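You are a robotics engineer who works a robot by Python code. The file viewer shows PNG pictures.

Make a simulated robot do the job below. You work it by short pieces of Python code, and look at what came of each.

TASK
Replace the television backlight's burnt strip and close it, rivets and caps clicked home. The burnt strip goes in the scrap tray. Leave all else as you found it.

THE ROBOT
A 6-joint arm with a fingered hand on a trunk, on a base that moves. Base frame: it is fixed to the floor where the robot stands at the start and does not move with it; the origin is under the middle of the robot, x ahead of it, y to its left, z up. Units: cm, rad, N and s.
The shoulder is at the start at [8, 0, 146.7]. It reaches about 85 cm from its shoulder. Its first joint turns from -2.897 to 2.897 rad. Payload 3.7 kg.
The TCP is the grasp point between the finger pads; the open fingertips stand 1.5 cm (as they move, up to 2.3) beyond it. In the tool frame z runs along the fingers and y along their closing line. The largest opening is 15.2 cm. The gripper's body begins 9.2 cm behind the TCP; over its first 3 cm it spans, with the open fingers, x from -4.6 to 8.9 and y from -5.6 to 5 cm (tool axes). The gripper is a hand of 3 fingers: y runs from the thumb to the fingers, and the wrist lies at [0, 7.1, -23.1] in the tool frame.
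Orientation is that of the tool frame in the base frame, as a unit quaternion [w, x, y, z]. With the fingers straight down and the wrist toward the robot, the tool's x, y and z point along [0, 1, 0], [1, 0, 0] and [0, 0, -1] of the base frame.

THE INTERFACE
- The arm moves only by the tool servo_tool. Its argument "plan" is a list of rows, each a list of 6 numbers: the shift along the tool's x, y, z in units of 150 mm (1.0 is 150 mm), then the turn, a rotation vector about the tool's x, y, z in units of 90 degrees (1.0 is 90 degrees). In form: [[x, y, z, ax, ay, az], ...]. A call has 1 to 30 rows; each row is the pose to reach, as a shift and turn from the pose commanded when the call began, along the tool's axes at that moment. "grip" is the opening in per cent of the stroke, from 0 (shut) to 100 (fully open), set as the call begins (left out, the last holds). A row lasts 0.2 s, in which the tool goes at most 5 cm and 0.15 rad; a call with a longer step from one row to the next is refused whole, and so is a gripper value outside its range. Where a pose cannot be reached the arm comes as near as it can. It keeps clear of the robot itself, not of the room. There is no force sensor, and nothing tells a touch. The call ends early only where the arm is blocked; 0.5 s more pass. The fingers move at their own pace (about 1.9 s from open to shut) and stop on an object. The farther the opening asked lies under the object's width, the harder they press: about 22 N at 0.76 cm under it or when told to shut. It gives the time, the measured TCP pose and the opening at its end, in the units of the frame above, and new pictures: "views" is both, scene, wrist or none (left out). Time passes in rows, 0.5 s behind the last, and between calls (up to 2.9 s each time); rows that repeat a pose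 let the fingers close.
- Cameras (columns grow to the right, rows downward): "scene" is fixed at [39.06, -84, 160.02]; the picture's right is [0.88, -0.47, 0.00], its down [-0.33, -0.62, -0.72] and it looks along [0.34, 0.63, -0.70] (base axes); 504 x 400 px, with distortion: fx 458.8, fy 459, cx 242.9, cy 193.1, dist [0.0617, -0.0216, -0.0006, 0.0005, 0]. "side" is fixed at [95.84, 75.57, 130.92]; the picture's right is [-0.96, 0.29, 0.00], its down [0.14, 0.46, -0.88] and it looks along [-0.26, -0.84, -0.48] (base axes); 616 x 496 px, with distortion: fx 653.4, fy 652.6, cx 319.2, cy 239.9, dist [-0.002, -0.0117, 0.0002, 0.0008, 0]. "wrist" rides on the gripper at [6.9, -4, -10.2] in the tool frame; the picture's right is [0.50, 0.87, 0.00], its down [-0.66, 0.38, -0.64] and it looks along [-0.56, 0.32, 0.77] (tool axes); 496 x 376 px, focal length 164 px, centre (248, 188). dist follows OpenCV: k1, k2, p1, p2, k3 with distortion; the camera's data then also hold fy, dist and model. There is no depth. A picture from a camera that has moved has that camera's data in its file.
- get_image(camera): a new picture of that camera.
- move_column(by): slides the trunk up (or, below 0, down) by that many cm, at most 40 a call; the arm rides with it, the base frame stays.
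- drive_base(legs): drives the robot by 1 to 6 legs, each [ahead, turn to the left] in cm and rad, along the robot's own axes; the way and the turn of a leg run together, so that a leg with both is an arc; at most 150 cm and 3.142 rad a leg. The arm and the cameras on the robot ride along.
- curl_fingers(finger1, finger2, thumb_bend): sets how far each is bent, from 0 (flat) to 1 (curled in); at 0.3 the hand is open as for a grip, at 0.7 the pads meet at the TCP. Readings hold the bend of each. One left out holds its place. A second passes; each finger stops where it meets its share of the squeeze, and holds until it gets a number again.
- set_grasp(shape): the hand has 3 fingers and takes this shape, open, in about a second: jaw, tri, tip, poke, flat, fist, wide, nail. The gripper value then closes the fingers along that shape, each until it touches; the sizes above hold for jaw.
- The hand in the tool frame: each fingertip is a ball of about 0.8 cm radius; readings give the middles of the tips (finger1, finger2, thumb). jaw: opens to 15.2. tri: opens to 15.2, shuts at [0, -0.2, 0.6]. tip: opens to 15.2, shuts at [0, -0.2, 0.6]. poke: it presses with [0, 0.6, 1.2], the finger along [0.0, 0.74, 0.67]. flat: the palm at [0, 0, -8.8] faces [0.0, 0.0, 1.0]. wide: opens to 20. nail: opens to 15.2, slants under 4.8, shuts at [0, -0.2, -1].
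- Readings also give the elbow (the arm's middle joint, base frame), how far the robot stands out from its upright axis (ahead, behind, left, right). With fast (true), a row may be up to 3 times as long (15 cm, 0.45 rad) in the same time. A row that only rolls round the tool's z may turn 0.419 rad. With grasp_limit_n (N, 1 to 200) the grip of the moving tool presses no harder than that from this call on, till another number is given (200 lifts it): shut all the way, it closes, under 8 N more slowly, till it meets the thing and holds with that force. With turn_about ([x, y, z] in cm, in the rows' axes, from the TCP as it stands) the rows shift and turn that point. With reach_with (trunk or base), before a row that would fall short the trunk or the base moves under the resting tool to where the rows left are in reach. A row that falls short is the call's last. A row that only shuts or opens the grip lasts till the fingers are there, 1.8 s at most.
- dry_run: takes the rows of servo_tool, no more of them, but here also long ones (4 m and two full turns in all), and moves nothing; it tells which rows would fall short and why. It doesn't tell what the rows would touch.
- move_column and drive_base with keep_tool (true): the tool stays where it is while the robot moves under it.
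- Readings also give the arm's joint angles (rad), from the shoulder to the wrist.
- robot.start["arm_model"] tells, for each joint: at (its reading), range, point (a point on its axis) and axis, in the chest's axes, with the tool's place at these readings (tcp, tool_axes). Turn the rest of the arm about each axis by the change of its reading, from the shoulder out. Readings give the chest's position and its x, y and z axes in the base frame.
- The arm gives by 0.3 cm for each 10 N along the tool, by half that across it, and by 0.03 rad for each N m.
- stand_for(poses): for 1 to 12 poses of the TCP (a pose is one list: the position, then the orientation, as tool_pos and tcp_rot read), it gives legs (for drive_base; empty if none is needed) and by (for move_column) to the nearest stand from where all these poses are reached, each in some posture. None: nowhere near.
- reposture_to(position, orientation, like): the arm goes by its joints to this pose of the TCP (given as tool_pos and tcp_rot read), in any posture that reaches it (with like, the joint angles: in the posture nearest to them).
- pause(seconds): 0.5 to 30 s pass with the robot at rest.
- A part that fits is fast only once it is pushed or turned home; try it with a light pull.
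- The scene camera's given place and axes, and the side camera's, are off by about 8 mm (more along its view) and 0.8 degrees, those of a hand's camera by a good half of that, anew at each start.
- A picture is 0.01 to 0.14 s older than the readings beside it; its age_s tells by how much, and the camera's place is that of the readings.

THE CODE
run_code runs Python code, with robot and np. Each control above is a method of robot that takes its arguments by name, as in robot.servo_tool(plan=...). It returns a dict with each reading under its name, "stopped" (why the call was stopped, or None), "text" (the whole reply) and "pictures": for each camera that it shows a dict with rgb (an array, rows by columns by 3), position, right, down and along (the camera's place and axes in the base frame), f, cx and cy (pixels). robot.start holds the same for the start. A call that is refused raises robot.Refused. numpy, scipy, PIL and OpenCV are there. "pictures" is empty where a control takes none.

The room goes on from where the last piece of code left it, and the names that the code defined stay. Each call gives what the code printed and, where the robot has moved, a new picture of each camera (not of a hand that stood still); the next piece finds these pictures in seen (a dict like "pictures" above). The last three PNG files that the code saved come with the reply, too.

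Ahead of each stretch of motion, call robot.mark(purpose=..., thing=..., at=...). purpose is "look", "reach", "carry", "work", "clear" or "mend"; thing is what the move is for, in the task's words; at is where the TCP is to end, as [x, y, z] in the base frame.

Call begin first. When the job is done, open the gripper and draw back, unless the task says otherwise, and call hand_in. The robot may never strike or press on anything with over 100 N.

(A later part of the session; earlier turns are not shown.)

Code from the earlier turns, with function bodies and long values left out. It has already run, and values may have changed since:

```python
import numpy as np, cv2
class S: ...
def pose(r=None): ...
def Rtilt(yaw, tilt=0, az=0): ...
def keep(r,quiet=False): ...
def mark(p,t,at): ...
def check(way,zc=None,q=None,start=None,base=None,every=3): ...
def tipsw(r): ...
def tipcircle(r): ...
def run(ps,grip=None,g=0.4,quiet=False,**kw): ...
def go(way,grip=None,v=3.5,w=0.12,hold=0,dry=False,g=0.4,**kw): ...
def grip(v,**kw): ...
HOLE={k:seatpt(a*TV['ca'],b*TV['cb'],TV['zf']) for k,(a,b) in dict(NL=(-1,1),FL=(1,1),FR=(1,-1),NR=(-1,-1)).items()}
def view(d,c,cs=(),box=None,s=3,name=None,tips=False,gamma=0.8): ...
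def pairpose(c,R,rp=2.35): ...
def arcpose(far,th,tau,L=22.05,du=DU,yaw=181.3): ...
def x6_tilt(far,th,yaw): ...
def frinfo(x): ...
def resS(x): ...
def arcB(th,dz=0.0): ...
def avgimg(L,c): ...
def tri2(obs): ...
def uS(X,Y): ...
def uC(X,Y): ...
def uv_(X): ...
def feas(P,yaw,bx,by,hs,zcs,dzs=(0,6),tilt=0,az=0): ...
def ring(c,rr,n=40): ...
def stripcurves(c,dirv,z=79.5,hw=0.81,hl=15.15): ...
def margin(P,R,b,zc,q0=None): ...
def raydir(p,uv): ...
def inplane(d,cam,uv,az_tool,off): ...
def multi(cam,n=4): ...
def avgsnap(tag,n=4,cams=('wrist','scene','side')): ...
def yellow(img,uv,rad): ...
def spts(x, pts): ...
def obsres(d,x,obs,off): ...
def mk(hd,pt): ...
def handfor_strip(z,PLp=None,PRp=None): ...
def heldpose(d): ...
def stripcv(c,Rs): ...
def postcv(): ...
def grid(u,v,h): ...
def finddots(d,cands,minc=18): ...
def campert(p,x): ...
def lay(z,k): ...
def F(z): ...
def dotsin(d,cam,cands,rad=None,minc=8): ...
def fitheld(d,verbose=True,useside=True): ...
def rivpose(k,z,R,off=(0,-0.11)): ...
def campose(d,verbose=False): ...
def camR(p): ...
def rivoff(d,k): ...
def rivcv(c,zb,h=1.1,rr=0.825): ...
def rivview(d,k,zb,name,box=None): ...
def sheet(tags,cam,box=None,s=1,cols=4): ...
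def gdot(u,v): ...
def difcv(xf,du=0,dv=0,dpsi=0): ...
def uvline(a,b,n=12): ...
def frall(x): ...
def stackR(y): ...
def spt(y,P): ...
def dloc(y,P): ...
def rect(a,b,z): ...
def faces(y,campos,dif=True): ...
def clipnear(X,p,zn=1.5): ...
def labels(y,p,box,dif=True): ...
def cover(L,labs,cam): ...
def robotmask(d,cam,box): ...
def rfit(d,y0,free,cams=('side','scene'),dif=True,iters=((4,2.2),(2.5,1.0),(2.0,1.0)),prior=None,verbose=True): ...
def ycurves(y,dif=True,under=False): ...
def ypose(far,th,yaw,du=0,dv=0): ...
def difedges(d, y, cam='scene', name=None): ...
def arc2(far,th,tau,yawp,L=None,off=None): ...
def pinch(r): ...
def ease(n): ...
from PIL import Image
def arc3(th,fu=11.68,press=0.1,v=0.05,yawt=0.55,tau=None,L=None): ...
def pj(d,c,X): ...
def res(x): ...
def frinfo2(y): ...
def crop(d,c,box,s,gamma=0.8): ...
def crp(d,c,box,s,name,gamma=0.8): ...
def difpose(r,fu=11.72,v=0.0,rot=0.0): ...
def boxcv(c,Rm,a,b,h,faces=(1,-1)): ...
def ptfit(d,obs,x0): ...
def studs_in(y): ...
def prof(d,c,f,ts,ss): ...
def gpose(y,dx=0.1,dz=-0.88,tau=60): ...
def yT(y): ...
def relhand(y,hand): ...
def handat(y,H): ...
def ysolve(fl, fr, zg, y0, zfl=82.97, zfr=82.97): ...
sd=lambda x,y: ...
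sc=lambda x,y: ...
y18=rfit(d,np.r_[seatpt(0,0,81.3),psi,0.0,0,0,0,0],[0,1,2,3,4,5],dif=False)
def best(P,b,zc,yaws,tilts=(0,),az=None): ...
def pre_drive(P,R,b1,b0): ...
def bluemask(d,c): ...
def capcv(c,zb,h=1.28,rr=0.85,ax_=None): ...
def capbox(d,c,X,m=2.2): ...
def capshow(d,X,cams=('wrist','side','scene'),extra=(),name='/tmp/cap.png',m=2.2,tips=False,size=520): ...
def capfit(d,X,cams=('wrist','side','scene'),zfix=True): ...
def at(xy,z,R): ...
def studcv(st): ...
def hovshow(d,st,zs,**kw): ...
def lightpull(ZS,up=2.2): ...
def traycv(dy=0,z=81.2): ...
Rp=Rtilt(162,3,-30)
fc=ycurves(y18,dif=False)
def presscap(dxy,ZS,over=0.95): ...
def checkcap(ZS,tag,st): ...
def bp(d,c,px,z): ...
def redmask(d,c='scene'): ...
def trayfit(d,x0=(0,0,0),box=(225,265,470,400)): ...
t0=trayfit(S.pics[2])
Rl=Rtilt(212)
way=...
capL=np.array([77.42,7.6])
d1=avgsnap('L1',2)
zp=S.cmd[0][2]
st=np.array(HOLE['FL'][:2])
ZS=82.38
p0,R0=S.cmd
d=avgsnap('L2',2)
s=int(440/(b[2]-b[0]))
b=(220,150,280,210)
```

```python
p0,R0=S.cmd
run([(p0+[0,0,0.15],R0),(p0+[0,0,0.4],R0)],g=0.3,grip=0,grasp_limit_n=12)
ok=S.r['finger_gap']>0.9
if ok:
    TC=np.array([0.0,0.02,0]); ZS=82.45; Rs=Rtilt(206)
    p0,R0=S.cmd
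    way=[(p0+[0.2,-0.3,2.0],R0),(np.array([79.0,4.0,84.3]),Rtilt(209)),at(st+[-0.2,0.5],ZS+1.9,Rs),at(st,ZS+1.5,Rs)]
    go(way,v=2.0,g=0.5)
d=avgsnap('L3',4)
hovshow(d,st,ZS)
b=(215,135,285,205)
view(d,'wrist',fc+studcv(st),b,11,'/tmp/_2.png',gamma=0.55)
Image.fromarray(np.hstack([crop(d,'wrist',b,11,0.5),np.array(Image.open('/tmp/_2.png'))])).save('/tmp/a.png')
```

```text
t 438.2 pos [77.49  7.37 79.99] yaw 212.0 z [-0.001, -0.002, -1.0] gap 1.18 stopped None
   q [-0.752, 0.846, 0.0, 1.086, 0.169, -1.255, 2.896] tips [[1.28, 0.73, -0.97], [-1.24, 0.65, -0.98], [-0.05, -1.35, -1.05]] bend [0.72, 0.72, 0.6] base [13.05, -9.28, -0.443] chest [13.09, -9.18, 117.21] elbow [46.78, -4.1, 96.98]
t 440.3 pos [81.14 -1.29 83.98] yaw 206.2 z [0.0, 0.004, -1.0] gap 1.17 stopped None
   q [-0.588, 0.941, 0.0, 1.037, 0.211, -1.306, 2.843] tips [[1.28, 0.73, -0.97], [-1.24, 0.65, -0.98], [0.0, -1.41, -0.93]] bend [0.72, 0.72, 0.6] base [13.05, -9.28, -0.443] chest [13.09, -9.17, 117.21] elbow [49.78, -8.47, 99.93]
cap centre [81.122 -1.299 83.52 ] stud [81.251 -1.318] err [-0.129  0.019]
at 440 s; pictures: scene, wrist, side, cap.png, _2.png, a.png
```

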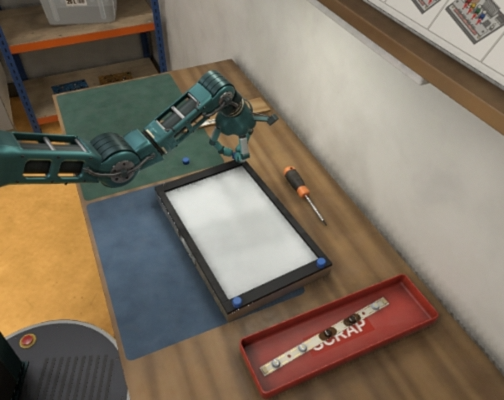

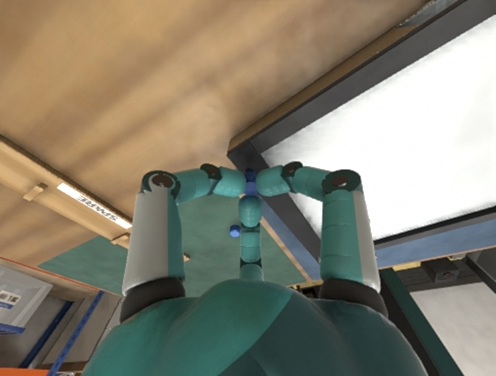

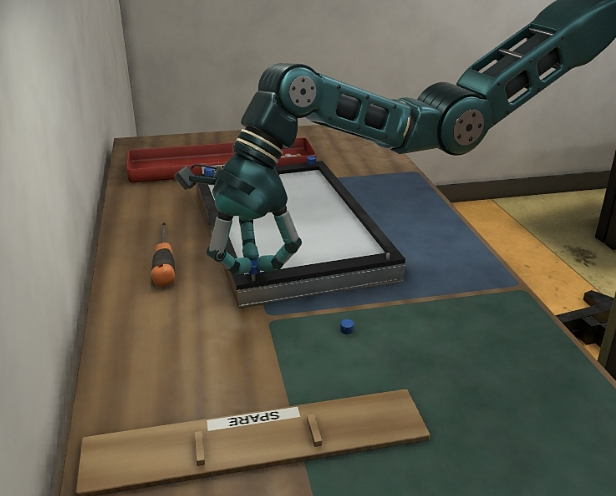

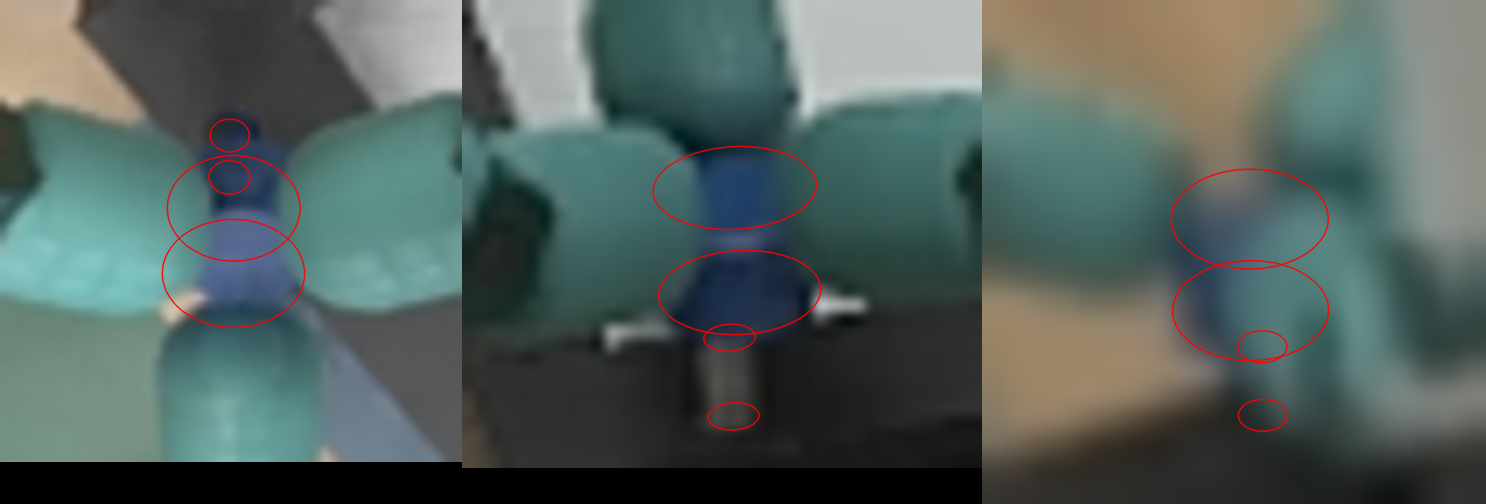

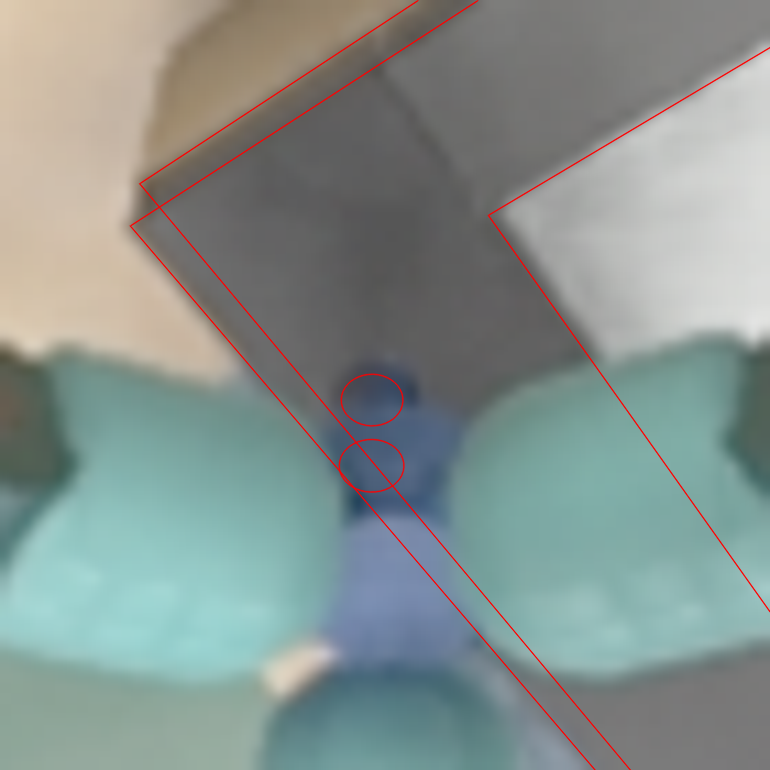

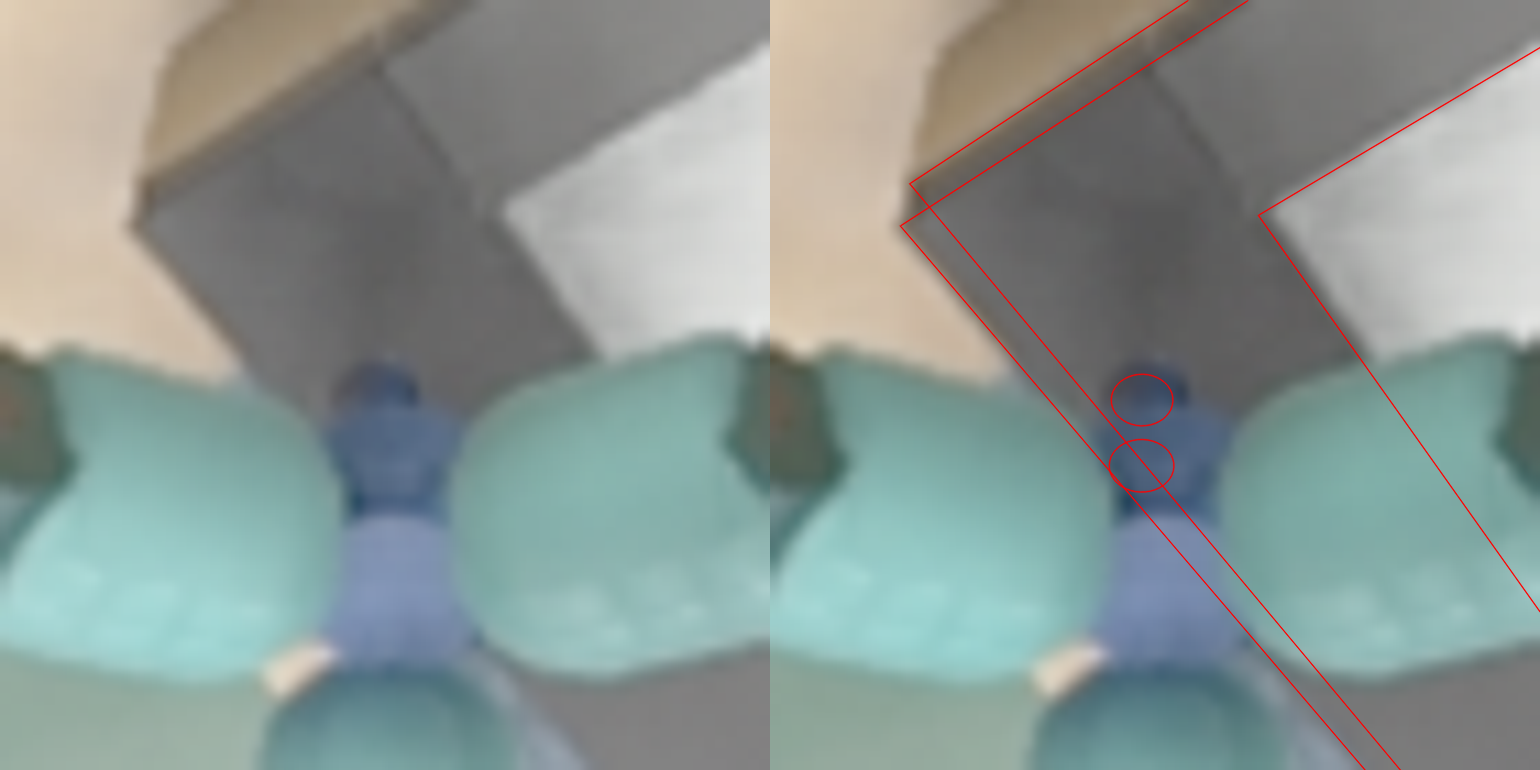

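```python
ZS=82.52
ok=presscap([0.15,0.08],ZS)
d=avgsnap('L4',3)
b=capbox(d,'side',np.r_[st,81.98],2.6)
Image.fromarray(np.hstack([crop(e,'side',b,10,0.7) for e in (S.pics[2],d)])).save('/tmp/c.png')
if ok: d=checkcap(82.36,'L5',st)
```

```text
t 441.4 pos [81.38 -1.24 82.95] yaw 206.2 z [0.0, 0.004, -1.0] gap 1.17 stopped None
   q [-0.592, 0.939, 0.0, 0.998, 0.211, -1.269, 2.838] tips [[1.28, 0.73, -0.97], [-1.24, 0.65, -0.98], [0.0, -1.41, -0.93]] bend [0.72, 0.72, 0.6] base [13.05, -9.28, -0.443] chest [13.08, -9.19, 117.21] elbow [49.98, -8.37, 99.68]
z 82.95 cmd 82.92 gap 1.17 [0.0, -0.0001, 1.0]
t 442.5 pos [81.29 -1.3  82.56] yaw 206.2 z [0.013, 0.006, -1.0] gap 1.36 stopped None
   q [-0.592, 0.934, 0.0, 0.988, 0.213, -1.243, 2.833] tips [[1.33, 0.6, -1.12], [-1.31, 0.72, -1.09], [-0.04, -1.38, -1.09]] bend [0.73, 0.73, 0.59] base [13.05, -9.28, -0.443] chest [12.77, -9.38, 117.16] elbow [49.39, -8.34, 99.66]
[-0.003, -0.0007, 1.0]
t 443.6 pos [81.31 -1.27 82.26] yaw 206.4 z [0.0, 0.004, -1.0] gap 2.08 stopped None
   q [-0.593, 0.93, 0.0, 0.997, 0.211, -1.255, 2.836] tips [[1.61, 0.93, -1.12], [-1.49, 0.83, -1.09], [0.0, -1.74, -1.09]] bend [0.71, 0.71, 0.57] base [13.06, -9.28, -0.443] chest [13.29, -9.34, 117.08] elbow [49.11, -8.07, 99.4]
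t 444.5 pos [81.33 -1.32 82.28] yaw 206.2 z [0.0, 0.004, -1.0] gap 1.45 stopped None
   q [-0.593, 0.93, 0.0, 0.997, 0.211, -1.257, 2.836] tips [[1.43, 0.77, -0.94], [-1.23, 0.81, -1.03], [0.0, -1.48, -1.07]] bend [0.71, 0.72, 0.59] base [13.05, -9.28, -0.443] chest [13.3, -9.35, 117.09] elbow [49.11, -8.07, 99.4]
t 445.8 pos [81.39 -1.15 83.44] yaw 206.2 z [0.002, 0.003, -1.0] gap 0.6 stopped None
   q [-0.592, 0.942, 0.0, 1.009, 0.209, -1.281, 2.841] tips [[1.03, 0.51, -1.05], [-0.89, 0.54, -1.03], [0.05, -0.97, -1.0]] bend [0.74, 0.74, 0.61] base [13.05, -9.28, -0.443] chest [13.3, -9.34, 117.09] elbow [49.66, -8.0, 100.0]
at 446 s; pictures: scene, wrist, side, c.png, a.png, b.png
```

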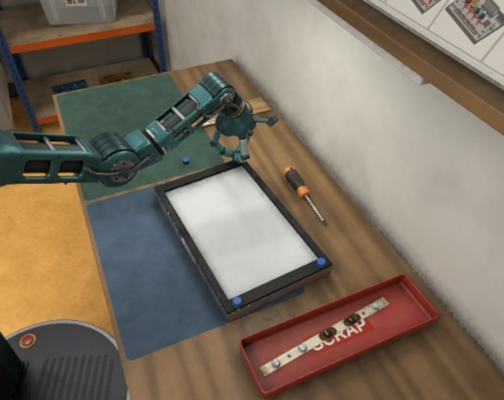

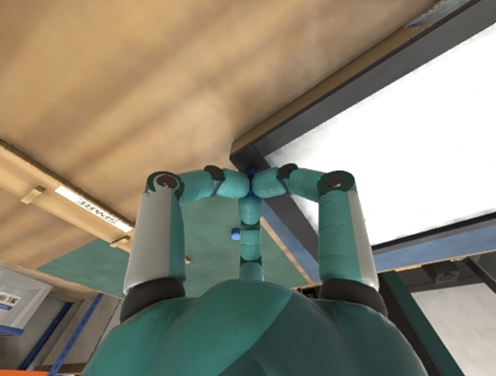

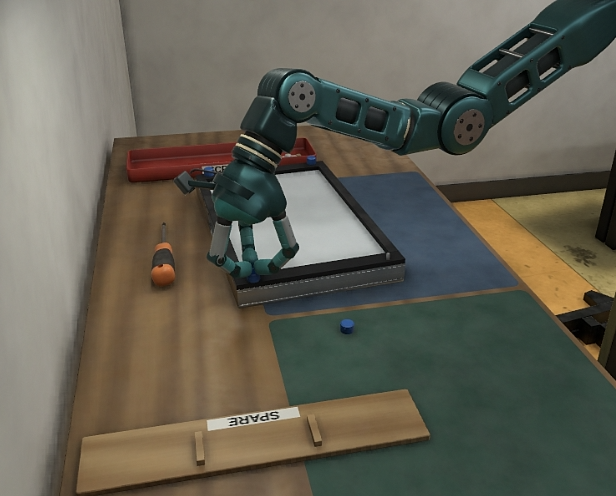

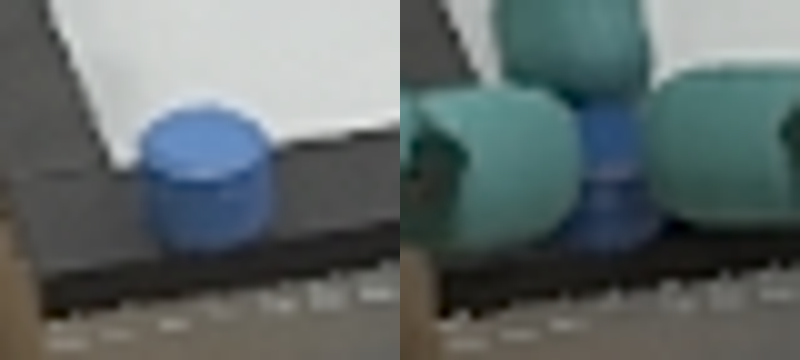

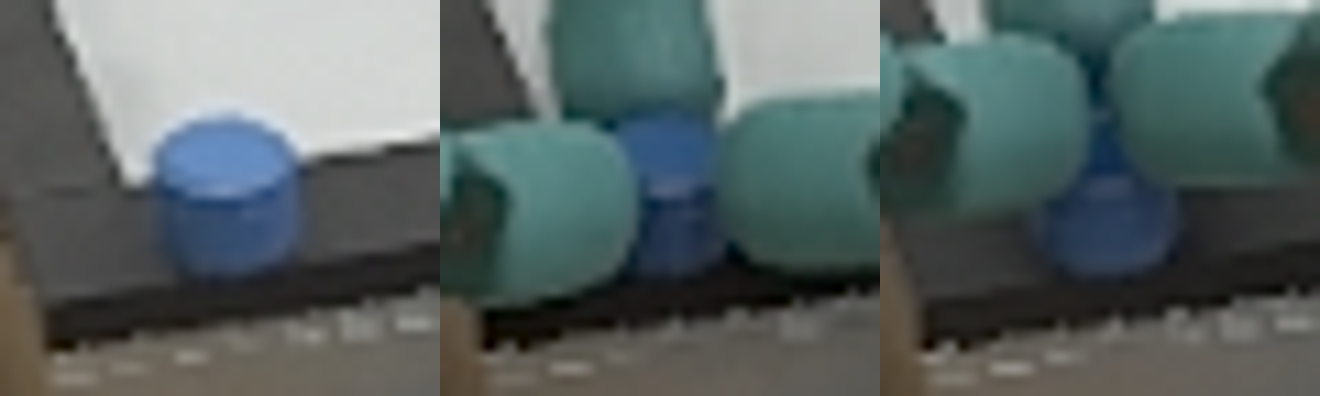

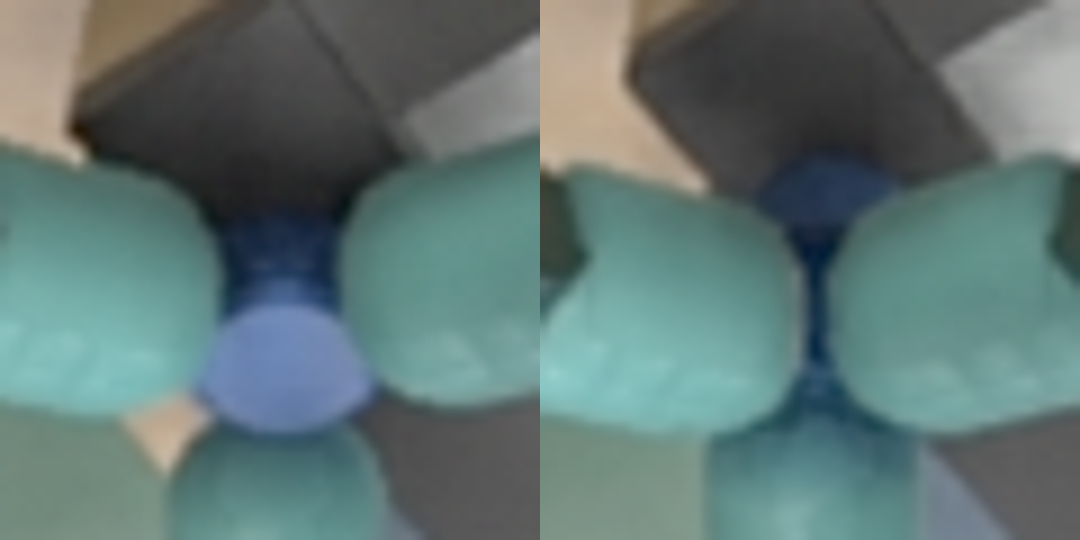

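```python
TC=np.array([0.0,-0.05,0])
capN=np.array([70.75,8.35]); Rl=Rtilt(218)
p0,R0=S.cmd
way=[(p0+[0,0,1.2],R0),(np.array([76.5,3.5,85.2]),Rtilt(212)),at(capN+[0.6,-0.5],83.3,Rl),at(capN,81.2,Rl)]
mark('reach','cap',at(capN,78.55,Rl)[0])
go(way,grip=21,v=2.3,g=0.6,grasp_limit_n=15)
d=avgsnap('N0',3)
capshow(d,np.r_[capN,78.18],m=3.0,tips=True)
```

```text
t 448.2 pos [70.66  8.42 81.11] yaw 217.9 z [-0.0, 0.004, -1.0] gap 3.05 stopped None
   q [-0.799, 0.672, 0.0, 1.487, 0.197, -1.482, 2.89] tips [[2.14, 1.16, -1.05], [-2.1, 1.2, -0.96], [0.01, -2.41, -0.95]] bend [0.67, 0.67, 0.54] base [13.05, -9.28, -0.443] chest [13.3, -9.33, 117.09] elbow [42.64, -4.49, 92.67]
at 448 s; pictures: scene, wrist, side, _t.png, cap.png
```

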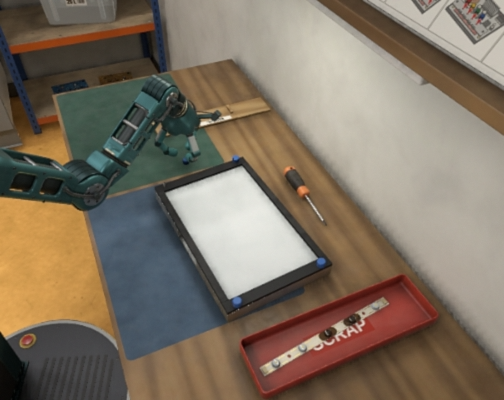

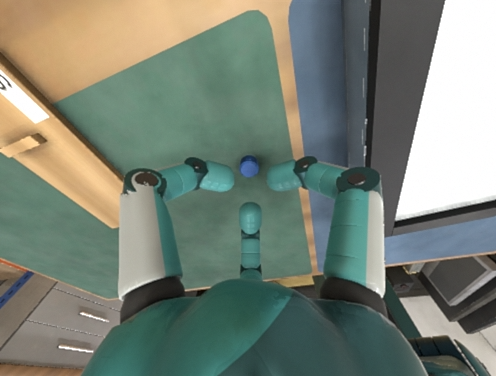

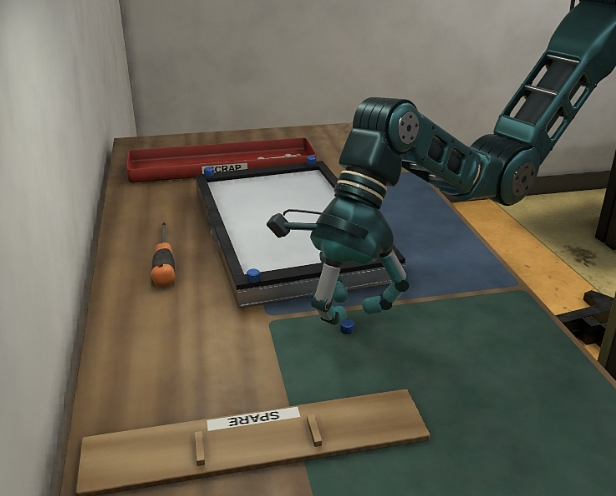

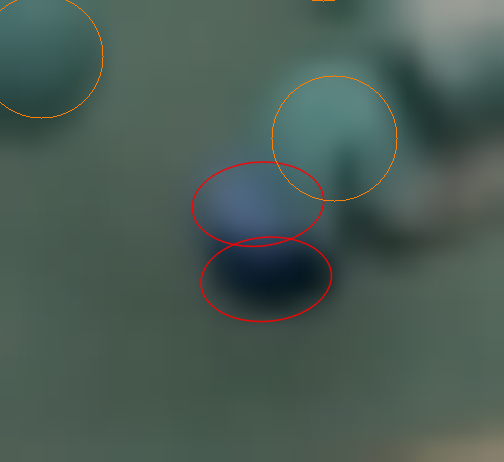

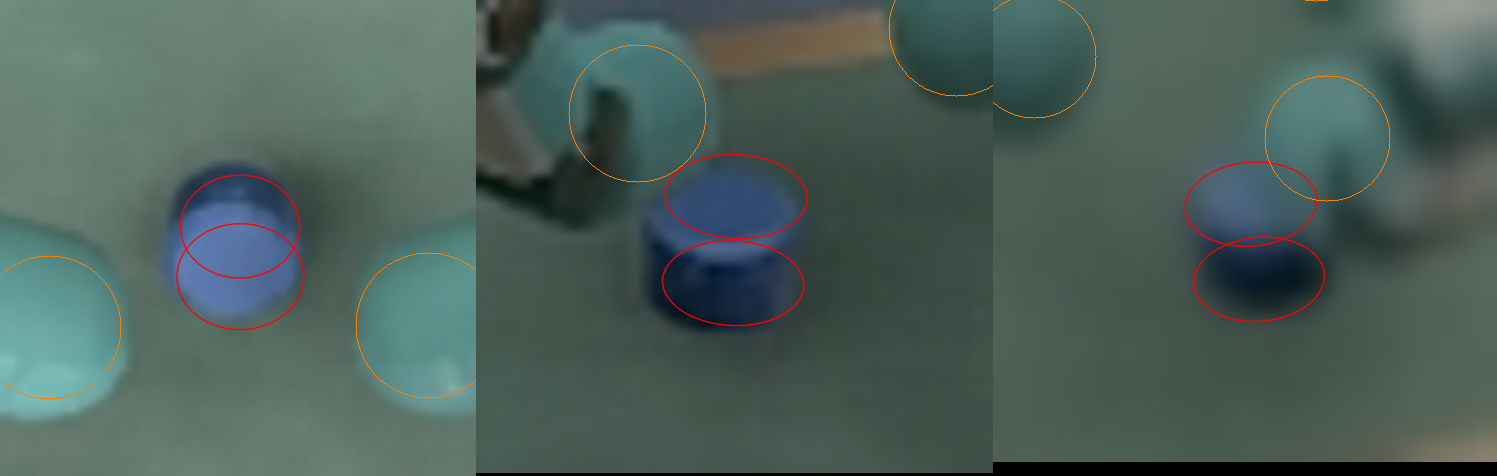

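```python
capN=np.array([70.95,8.42])
go([at(capN,79.4,Rl),at(capN,78.58,Rl)],v=1.2,g=0.5)
grip(0,grasp_limit_n=15)
d1=avgsnap('N1',2); tipcircle(S.r); print(S.cmd[0])
st=np.array(HOLE['NL'][:2]); ZS=82.42; Rs=Rtilt(214)
if S.r['finger_gap']>0.9:
    mark('carry','cap',at(st,ZS,Rs)[0])
    p0,R0=S.cmd
    way=[(p0+[0,0,1.0],R0),(p0+[-0.8,-0.6,4.0],R0),(np.array([65.5,3.2,84.4]),Rtilt(216)),at(st+[0.4,0.4],ZS+1.85,Rs),at(st,ZS+1.45,Rs)]
    check(way,every=4)
    go(way,v=2.2,g=0.5)
d=avgsnap('N2',4)
hovshow(d,st,ZS)
b=(215,135,285,205)
view(d,'wrist',fc+studcv(st),b,11,'/tmp/_2.png',gamma=0.55)
Image.fromarray(np.hstack([crop(d,'wrist',b,11,0.5),np.array(Image.open('/tmp/_2.png'))])).save('/tmp/a.png')
```

```text
t 449.5 pos [71.02  8.41 78.67] yaw 217.8 z [0.001, 0.006, -1.0] gap 3.05 stopped None
   q [-0.796, 0.648, 0.0, 1.433, 0.201, -1.403, 2.871] tips [[2.14, 1.16, -1.05], [-2.1, 1.2, -0.96], [0.01, -2.41, -0.95]] bend [0.67, 0.67, 0.54] base [13.05, -9.28, -0.443] chest [13.3, -9.33, 117.09] elbow [42.03, -4.54, 92.02]
t 451.0 pos [71.04  8.42 78.69] yaw 217.8 z [0.0, -0.004, -1.0] gap 1.2 stopped None
   q [-0.799, 0.651, 0.0, 1.426, 0.194, -1.407, 2.871] tips [[1.29, 0.65, -1.0], [-1.26, 0.77, -1.01], [0.0, -1.49, -0.92]] bend [0.73, 0.72, 0.59] base [13.05, -9.28, -0.443] chest [13.29, -9.34, 117.09] elbow [42.18, -4.46, 92.04]
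   tip circle: tool [-0.019 -0.02   1.471] world [71.044  8.452 79.667]
[70.965  8.4   78.625]
0 [70.937  8.378 79.731] 218 [-0.8    0.657  1.457  0.198 -1.44   2.881] err 0.00 elbow [42.659 -4.507 92.226]
4 [63.83   1.336 84.343] 215 [-0.704  0.513  1.957  0.23  -1.797  2.92 ] err 0.00 elbow [39.659 -7.653 89.088]
6 [61.266 -1.482 83.87 ] 214 [-0.65   0.436  2.086  0.255 -1.853  2.912] err 0.00 elbow [37.738 -9.151 87.645]
t 453.4 pos [61.4  -1.64 83.86] yaw 214.2 z [0.004, -0.005, -1.0] gap 1.11 stopped None
   q [-0.646, 0.438, 0.0, 2.082, 0.257, -1.85, 2.901] tips [[1.29, 0.65, -1.0], [-1.26, 0.77, -1.01], [0.0, -1.49, -0.92]] bend [0.73, 0.72, 0.59] base [13.05, -9.28, -0.443] chest [13.31, -9.34, 117.09] elbow [37.42, -9.04, 87.78]
cap centre [61.441 -1.612 83.43 ] stud [61.307 -1.454] err [ 0.134 -0.158]
at 453 s; pictures: scene, wrist, side, cap.png, _2.png, a.png
```

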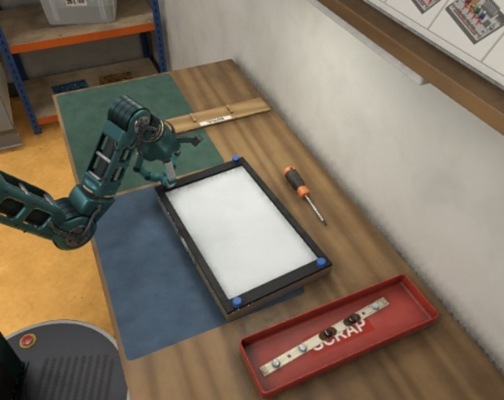

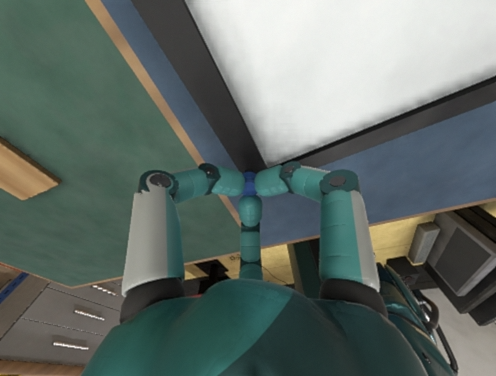

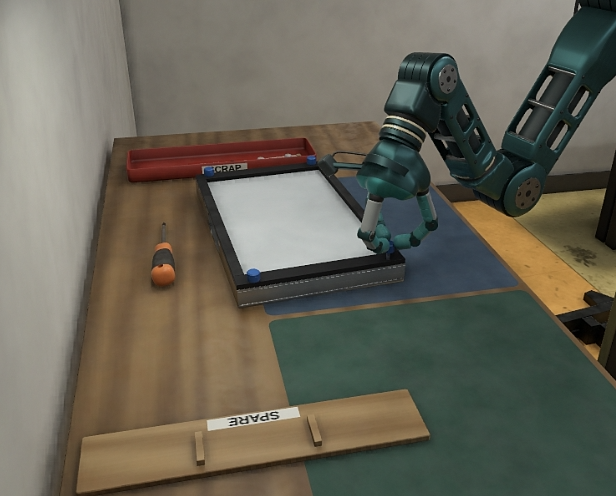

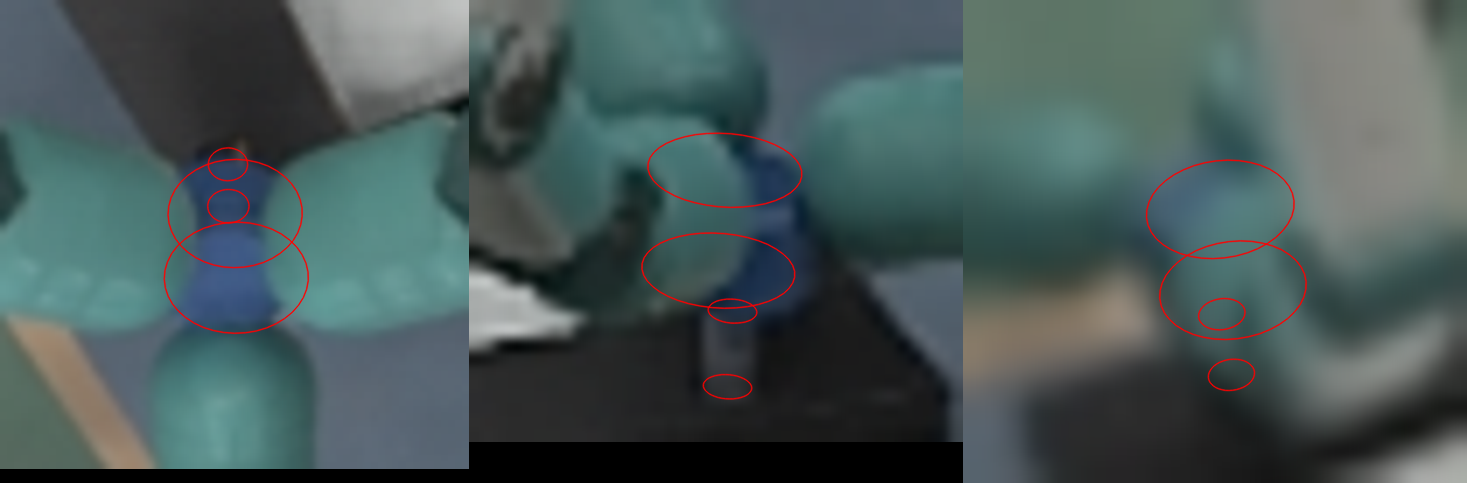

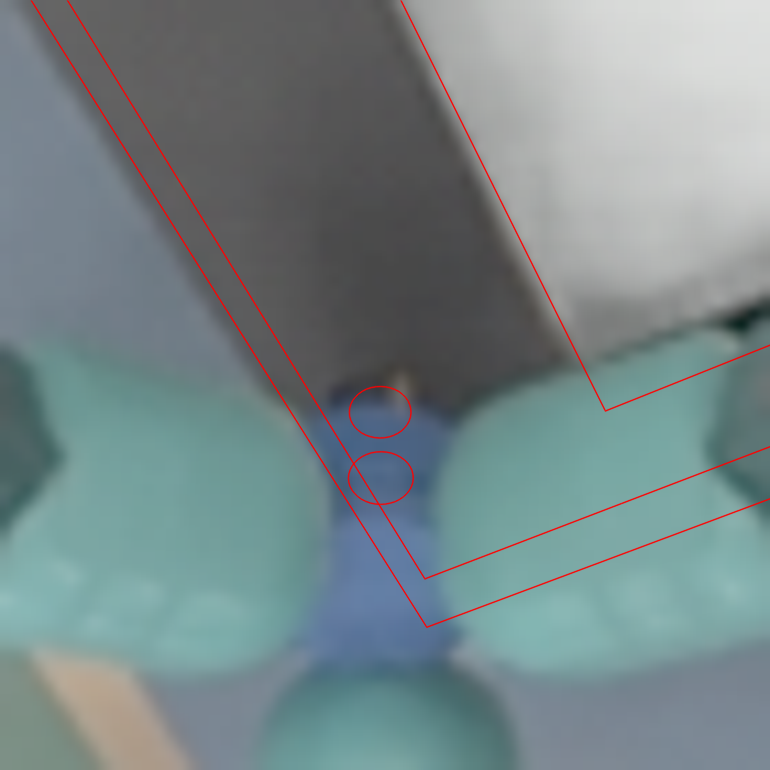

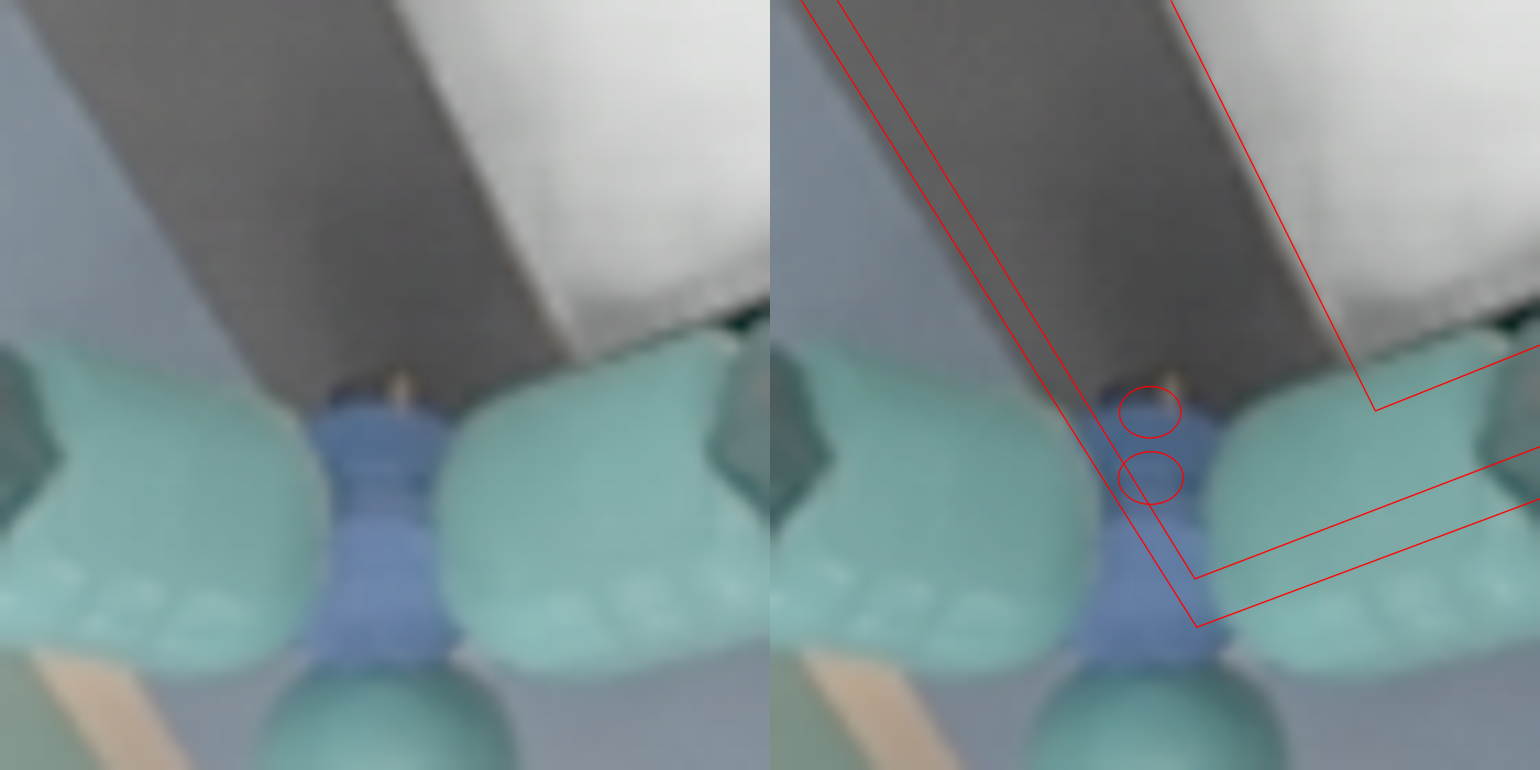

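```python
ZS=82.52
ok=presscap([0.08,0.02],ZS)
d=avgsnap('N3',3)
b=capbox(d,'side',np.r_[st,81.98],2.6)
Image.fromarray(np.hstack([crop(e,'side',b,10,0.7) for e in (S.pics[2],d)])).save('/tmp/c.png')
if ok: d=checkcap(82.36,'N4',st)
```

```text
t 454.4 pos [61.23 -1.52 82.94] yaw 214.3 z [0.003, -0.008, -1.0] gap 1.11 stopped None
   q [-0.649, 0.419, 0.0, 2.065, 0.251, -1.817, 2.892] tips [[1.29, 0.65, -1.0], [-1.26, 0.77, -1.01], [0.0, -1.49, -0.92]] bend [0.73, 0.72, 0.59] base [13.05, -9.28, -0.443] chest [13.3, -9.35, 117.09] elbow [37.06, -9.39, 87.42]
z 82.94 cmd 82.92 gap 1.11 [0.0, 0.0, 1.0]
t 455.4 pos [61.31 -1.42 82.59] yaw 214.3 z [0.014, -0.003, -1.0] gap 1.38 stopped None
   q [-0.648, 0.405, 0.0, 2.059, 0.251, -1.789, 2.885] tips [[1.19, 0.69, -1.05], [-1.3, 0.69, -1.17], [0.03, -1.52, -1.11]] bend [0.73, 0.73, 0.59] base [13.05, -9.28, -0.443] chest [12.8, -9.23, 117.07] elbow [36.89, -8.99, 87.0]
[-0.003, -0.0007, 1.0]
t 456.5 pos [61.41 -1.52 82.31] yaw 214.5 z [0.003, -0.006, -1.0] gap 2.04 stopped None
   q [-0.649, 0.41, 0.0, 2.054, 0.25, -1.796, 2.887] tips [[1.37, 0.75, -1.19], [-1.61, 0.87, -1.11], [-0.01, -1.81, -1.05]] bend [0.72, 0.71, 0.56] base [13.06, -9.28, -0.443] chest [13.14, -9.26, 117.04] elbow [36.83, -9.24, 87.31]
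t 457.3 pos [61.37 -1.55 82.35] yaw 214.5 z [0.003, -0.006, -1.0] gap 1.46 stopped None
   q [-0.649, 0.41, 0.0, 2.056, 0.25, -1.798, 2.889] tips [[1.28, 0.73, -1.03], [-1.4, 0.83, -0.96], [0.06, -1.51, -1.0]] bend [0.72, 0.71, 0.58] base [13.05, -9.28, -0.443] chest [13.12, -9.27, 117.05] elbow [36.87, -9.65, 87.22]
t 458.6 pos [61.47 -1.58 83.47] yaw 214.5 z [0.003, -0.006, -1.0] gap 0.3 stopped None
   q [-0.648, 0.433, 0.0, 2.068, 0.253, -1.831, 2.896] tips [[0.83, 0.39, -1.01], [-0.92, 0.59, -1.02], [0.02, -0.93, -1.0]] bend [0.75, 0.74, 0.62] base [13.05, -9.28, -0.443] chest [13.13, -9.26, 117.05] elbow [37.18, -9.25, 87.44]
at 459 s; pictures: scene, wrist, side, c.png, a.png, b.png
```

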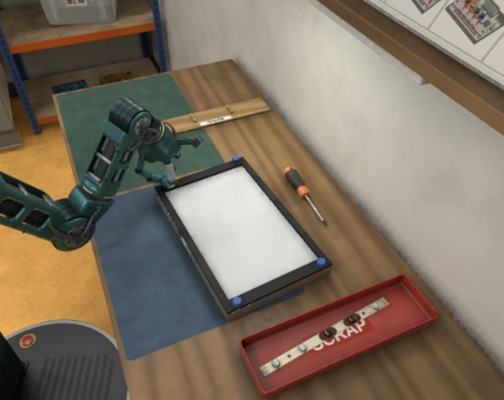

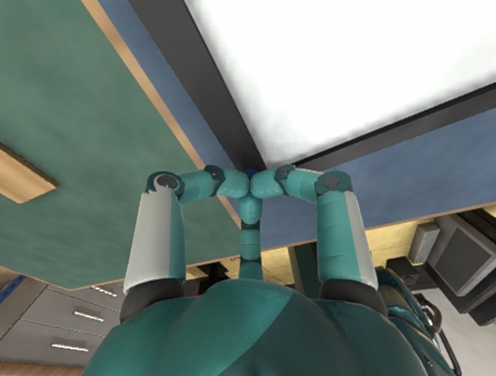

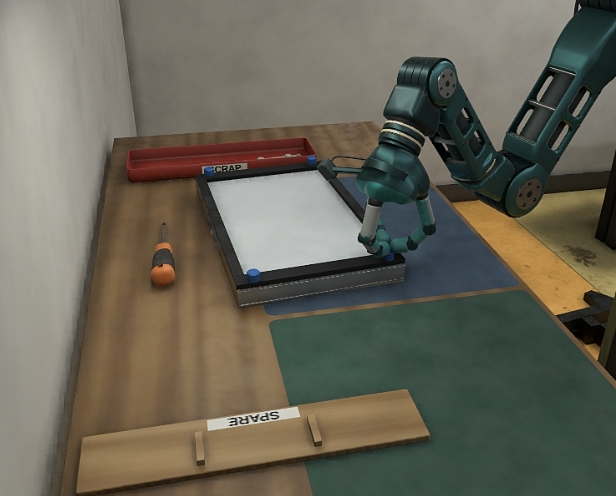

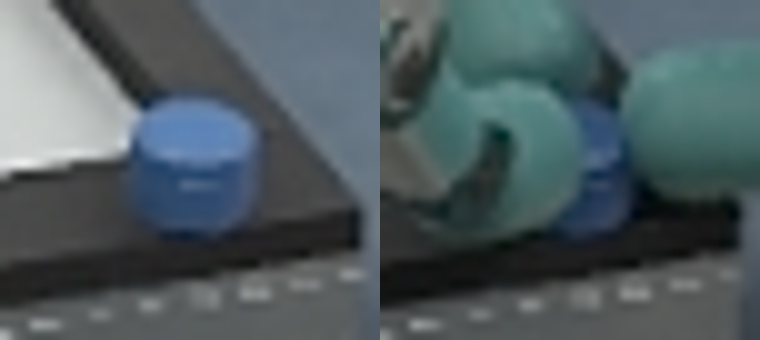

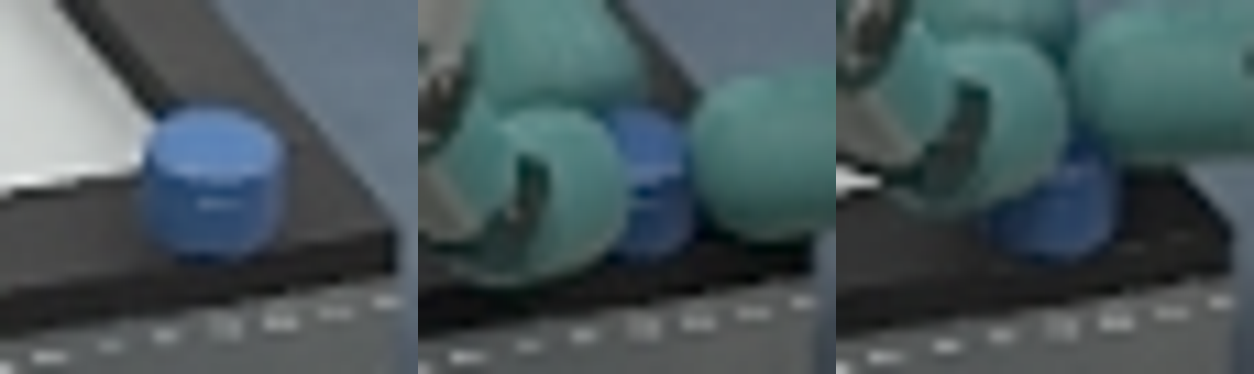

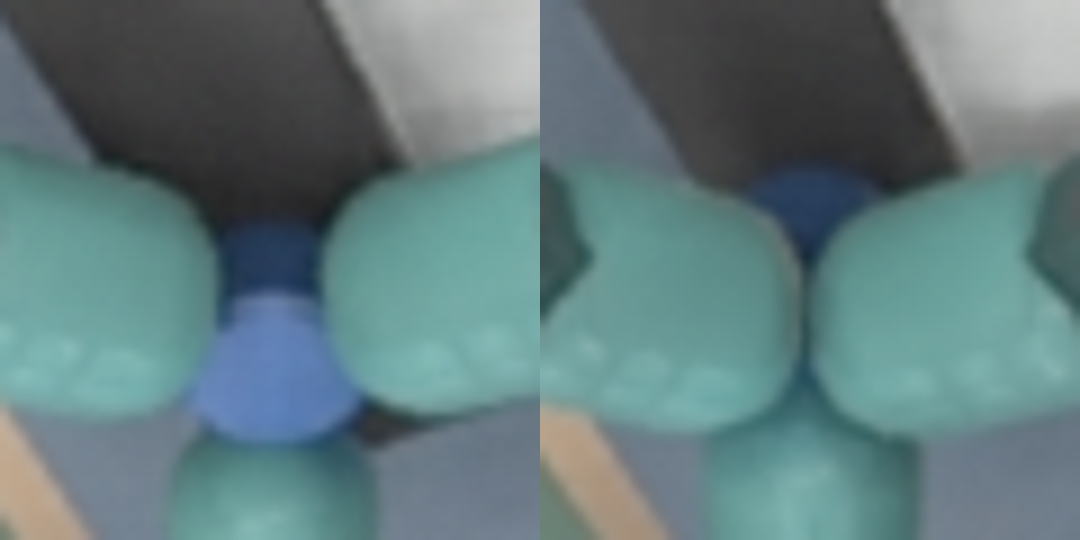

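```python
tgt=np.array([52.0,-4.0,99.0])
mark('clear','television',tgt)
keep(robot.move_column(by=16)); S.cmd=pose()
p0,R0=S.cmd
way=[(np.array([52.0,-4.0,99.0]),Rtilt(214,14,8))]
check(way,every=1)
go(way,grip=100,v=1.6,g=0.6,grasp_limit_n=200)
d=avgsnap('END',5)
yE=rfit(d,y18,[0,1,2,3,4,5],dif=False)
print(trayfit(d,(0.1,0,0))[0], t0[0])
s0=S.pics[2]
Image.fromarray(np.hstack([crop(e,'scene',(130,80,450,400),2.5,0.8) for e in (s0,d)])).save('/tmp/a.png')
Image.fromarray(np.vstack([crop(e,'side',(110,125,450,320),3.5,0.8) for e in (s0,d)])).save('/tmp/b.png')
rows=[]
for e in (s0,d):
    row=[]
    for k in ('NL','FL','FR','NR'):
        uv=pj(d,'side',np.r_[HOLE[k][:2],82.6])[0]; b=(int(uv[0])-14,int(uv[1])-14,int(uv[0])+14,int(uv[1])+14)
        row.append(crop(e,'side',b,12,0.7))
    rows.append(np.hstack(row))
Image.fromarray(np.vstack(rows)).save('/tmp/c.png')
```

```text
t 461.1 pos [61.47 -1.71 99.23] yaw 214.5 z [0.003, -0.006, -1.0] gap 0.01 stopped None
   q [-0.646, 0.431, 0.0, 2.07, 0.255, -1.833, 2.896] tips [[0.7, 0.38, -0.9], [-0.88, 0.39, -0.89], [-0.04, -0.81, -0.88]] bend [0.75, 0.74, 0.88] base [13.05, -9.28, -0.443] chest [13.14, -9.23, 133.0] elbow [37.29, -9.02, 103.65]
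0 [60.568 -1.928 99.208] 214 [-0.641  0.395  2.126  0.258 -1.831  2.889] err 0.00 elbow [ 36.414  -9.434 102.855]
1 [58.088 -2.528 99.148] 214 [-0.639  0.298  2.274  0.256 -1.819  2.885] err 0.00 elbow [ 33.484 -10.043 101.414]
2 [55.382 -3.182 99.082] 214 [-0.637  0.187  2.42   0.252 -1.787  2.875] err 0.00 elbow [ 29.962 -10.766 100.123]
3 [52.902 -3.782 99.022] 215 [-0.635  0.075  2.541  0.249 -1.735  2.859] err 0.00 elbow [ 26.311 -11.5    99.238]
4 [52. -4. 99.] 215 [-0.632  0.037  2.566  0.25  -1.704  2.85 ] err 0.38 elbow [ 25.042 -11.757  99.031]
t 463.0 pos [52.5  -3.77 99.22] yaw 214.4 z [0.225, 0.033, -0.974] gap 15.19 stopped None
   q [-0.644, 0.061, 0.0, 2.559, 0.241, -1.728, 2.866] tips [[7.26, 4.2, 0.61], [-7.29, 4.18, 0.69], [-0.01, -8.45, 0.63]] bend [0.3, 0.3, 0.3] base [13.05, -9.28, -0.443] chest [13.15, -9.23, 133.01] elbow [25.98, -11.57, 98.89]
time_s: 463.0
tool_pos: [52.5, -3.77, 99.22]
tcp_rot: [-0.068, 0.876, -0.468, 0.092]
finger_gap: 15.19
shape: nail
bend: [0.3, 0.3, 0.3]
fingertips: [[7.26, 4.2, 0.61], [-7.29, 4.18, 0.69], [-0.01, -8.45, 0.63]]
joint angles: [-0.644, 0.061, 0.0, 2.559, 0.241, -1.728, 2.866]
elbow: [25.98, -11.57, 98.89]
out of reach, approached as far as the arm can: row 8 (row 8: joint 3 at its end (1 is at the shoulder); short by 0.5 cm and 0.017 rad)
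joints allow a turn about the tool's z of: [0.0, -0.698]
trunk travel left (down, up): [-69.1, 14.9]
robot x, y, heading: [13.05, -9.28, -0.443]
stands out: [41.7, 26.8, 30.4, 30.4]
chest position: [13.15, -9.23, 133.01]
chest axes: [[0.9032, -0.4292, -0.0002], [0.4292, 0.9032, -0.0002], [0.0003, 0.0001, 1.0]]
y [ 71.41 -20.62  81.24   0.3   -0.03  -0.09   0.     0.     0.  ] rms 13.6 sd [0.   0.01 0.   0.02 0.02 0.01]
 frame corners (u,v,z) {'FL': [12.49, 19.83, 81.21], 'NL': [-12.41, 19.88, 81.2], 'NR': [-12.48, -19.98, 81.26], 'FR': [12.42, -20.02, 81.27]}
[ 0.059 -0.153  0.462] [0.104 0.03  0.072]
at 463 s; pictures: scene, wrist, side, a.png, b.png, c.png
```

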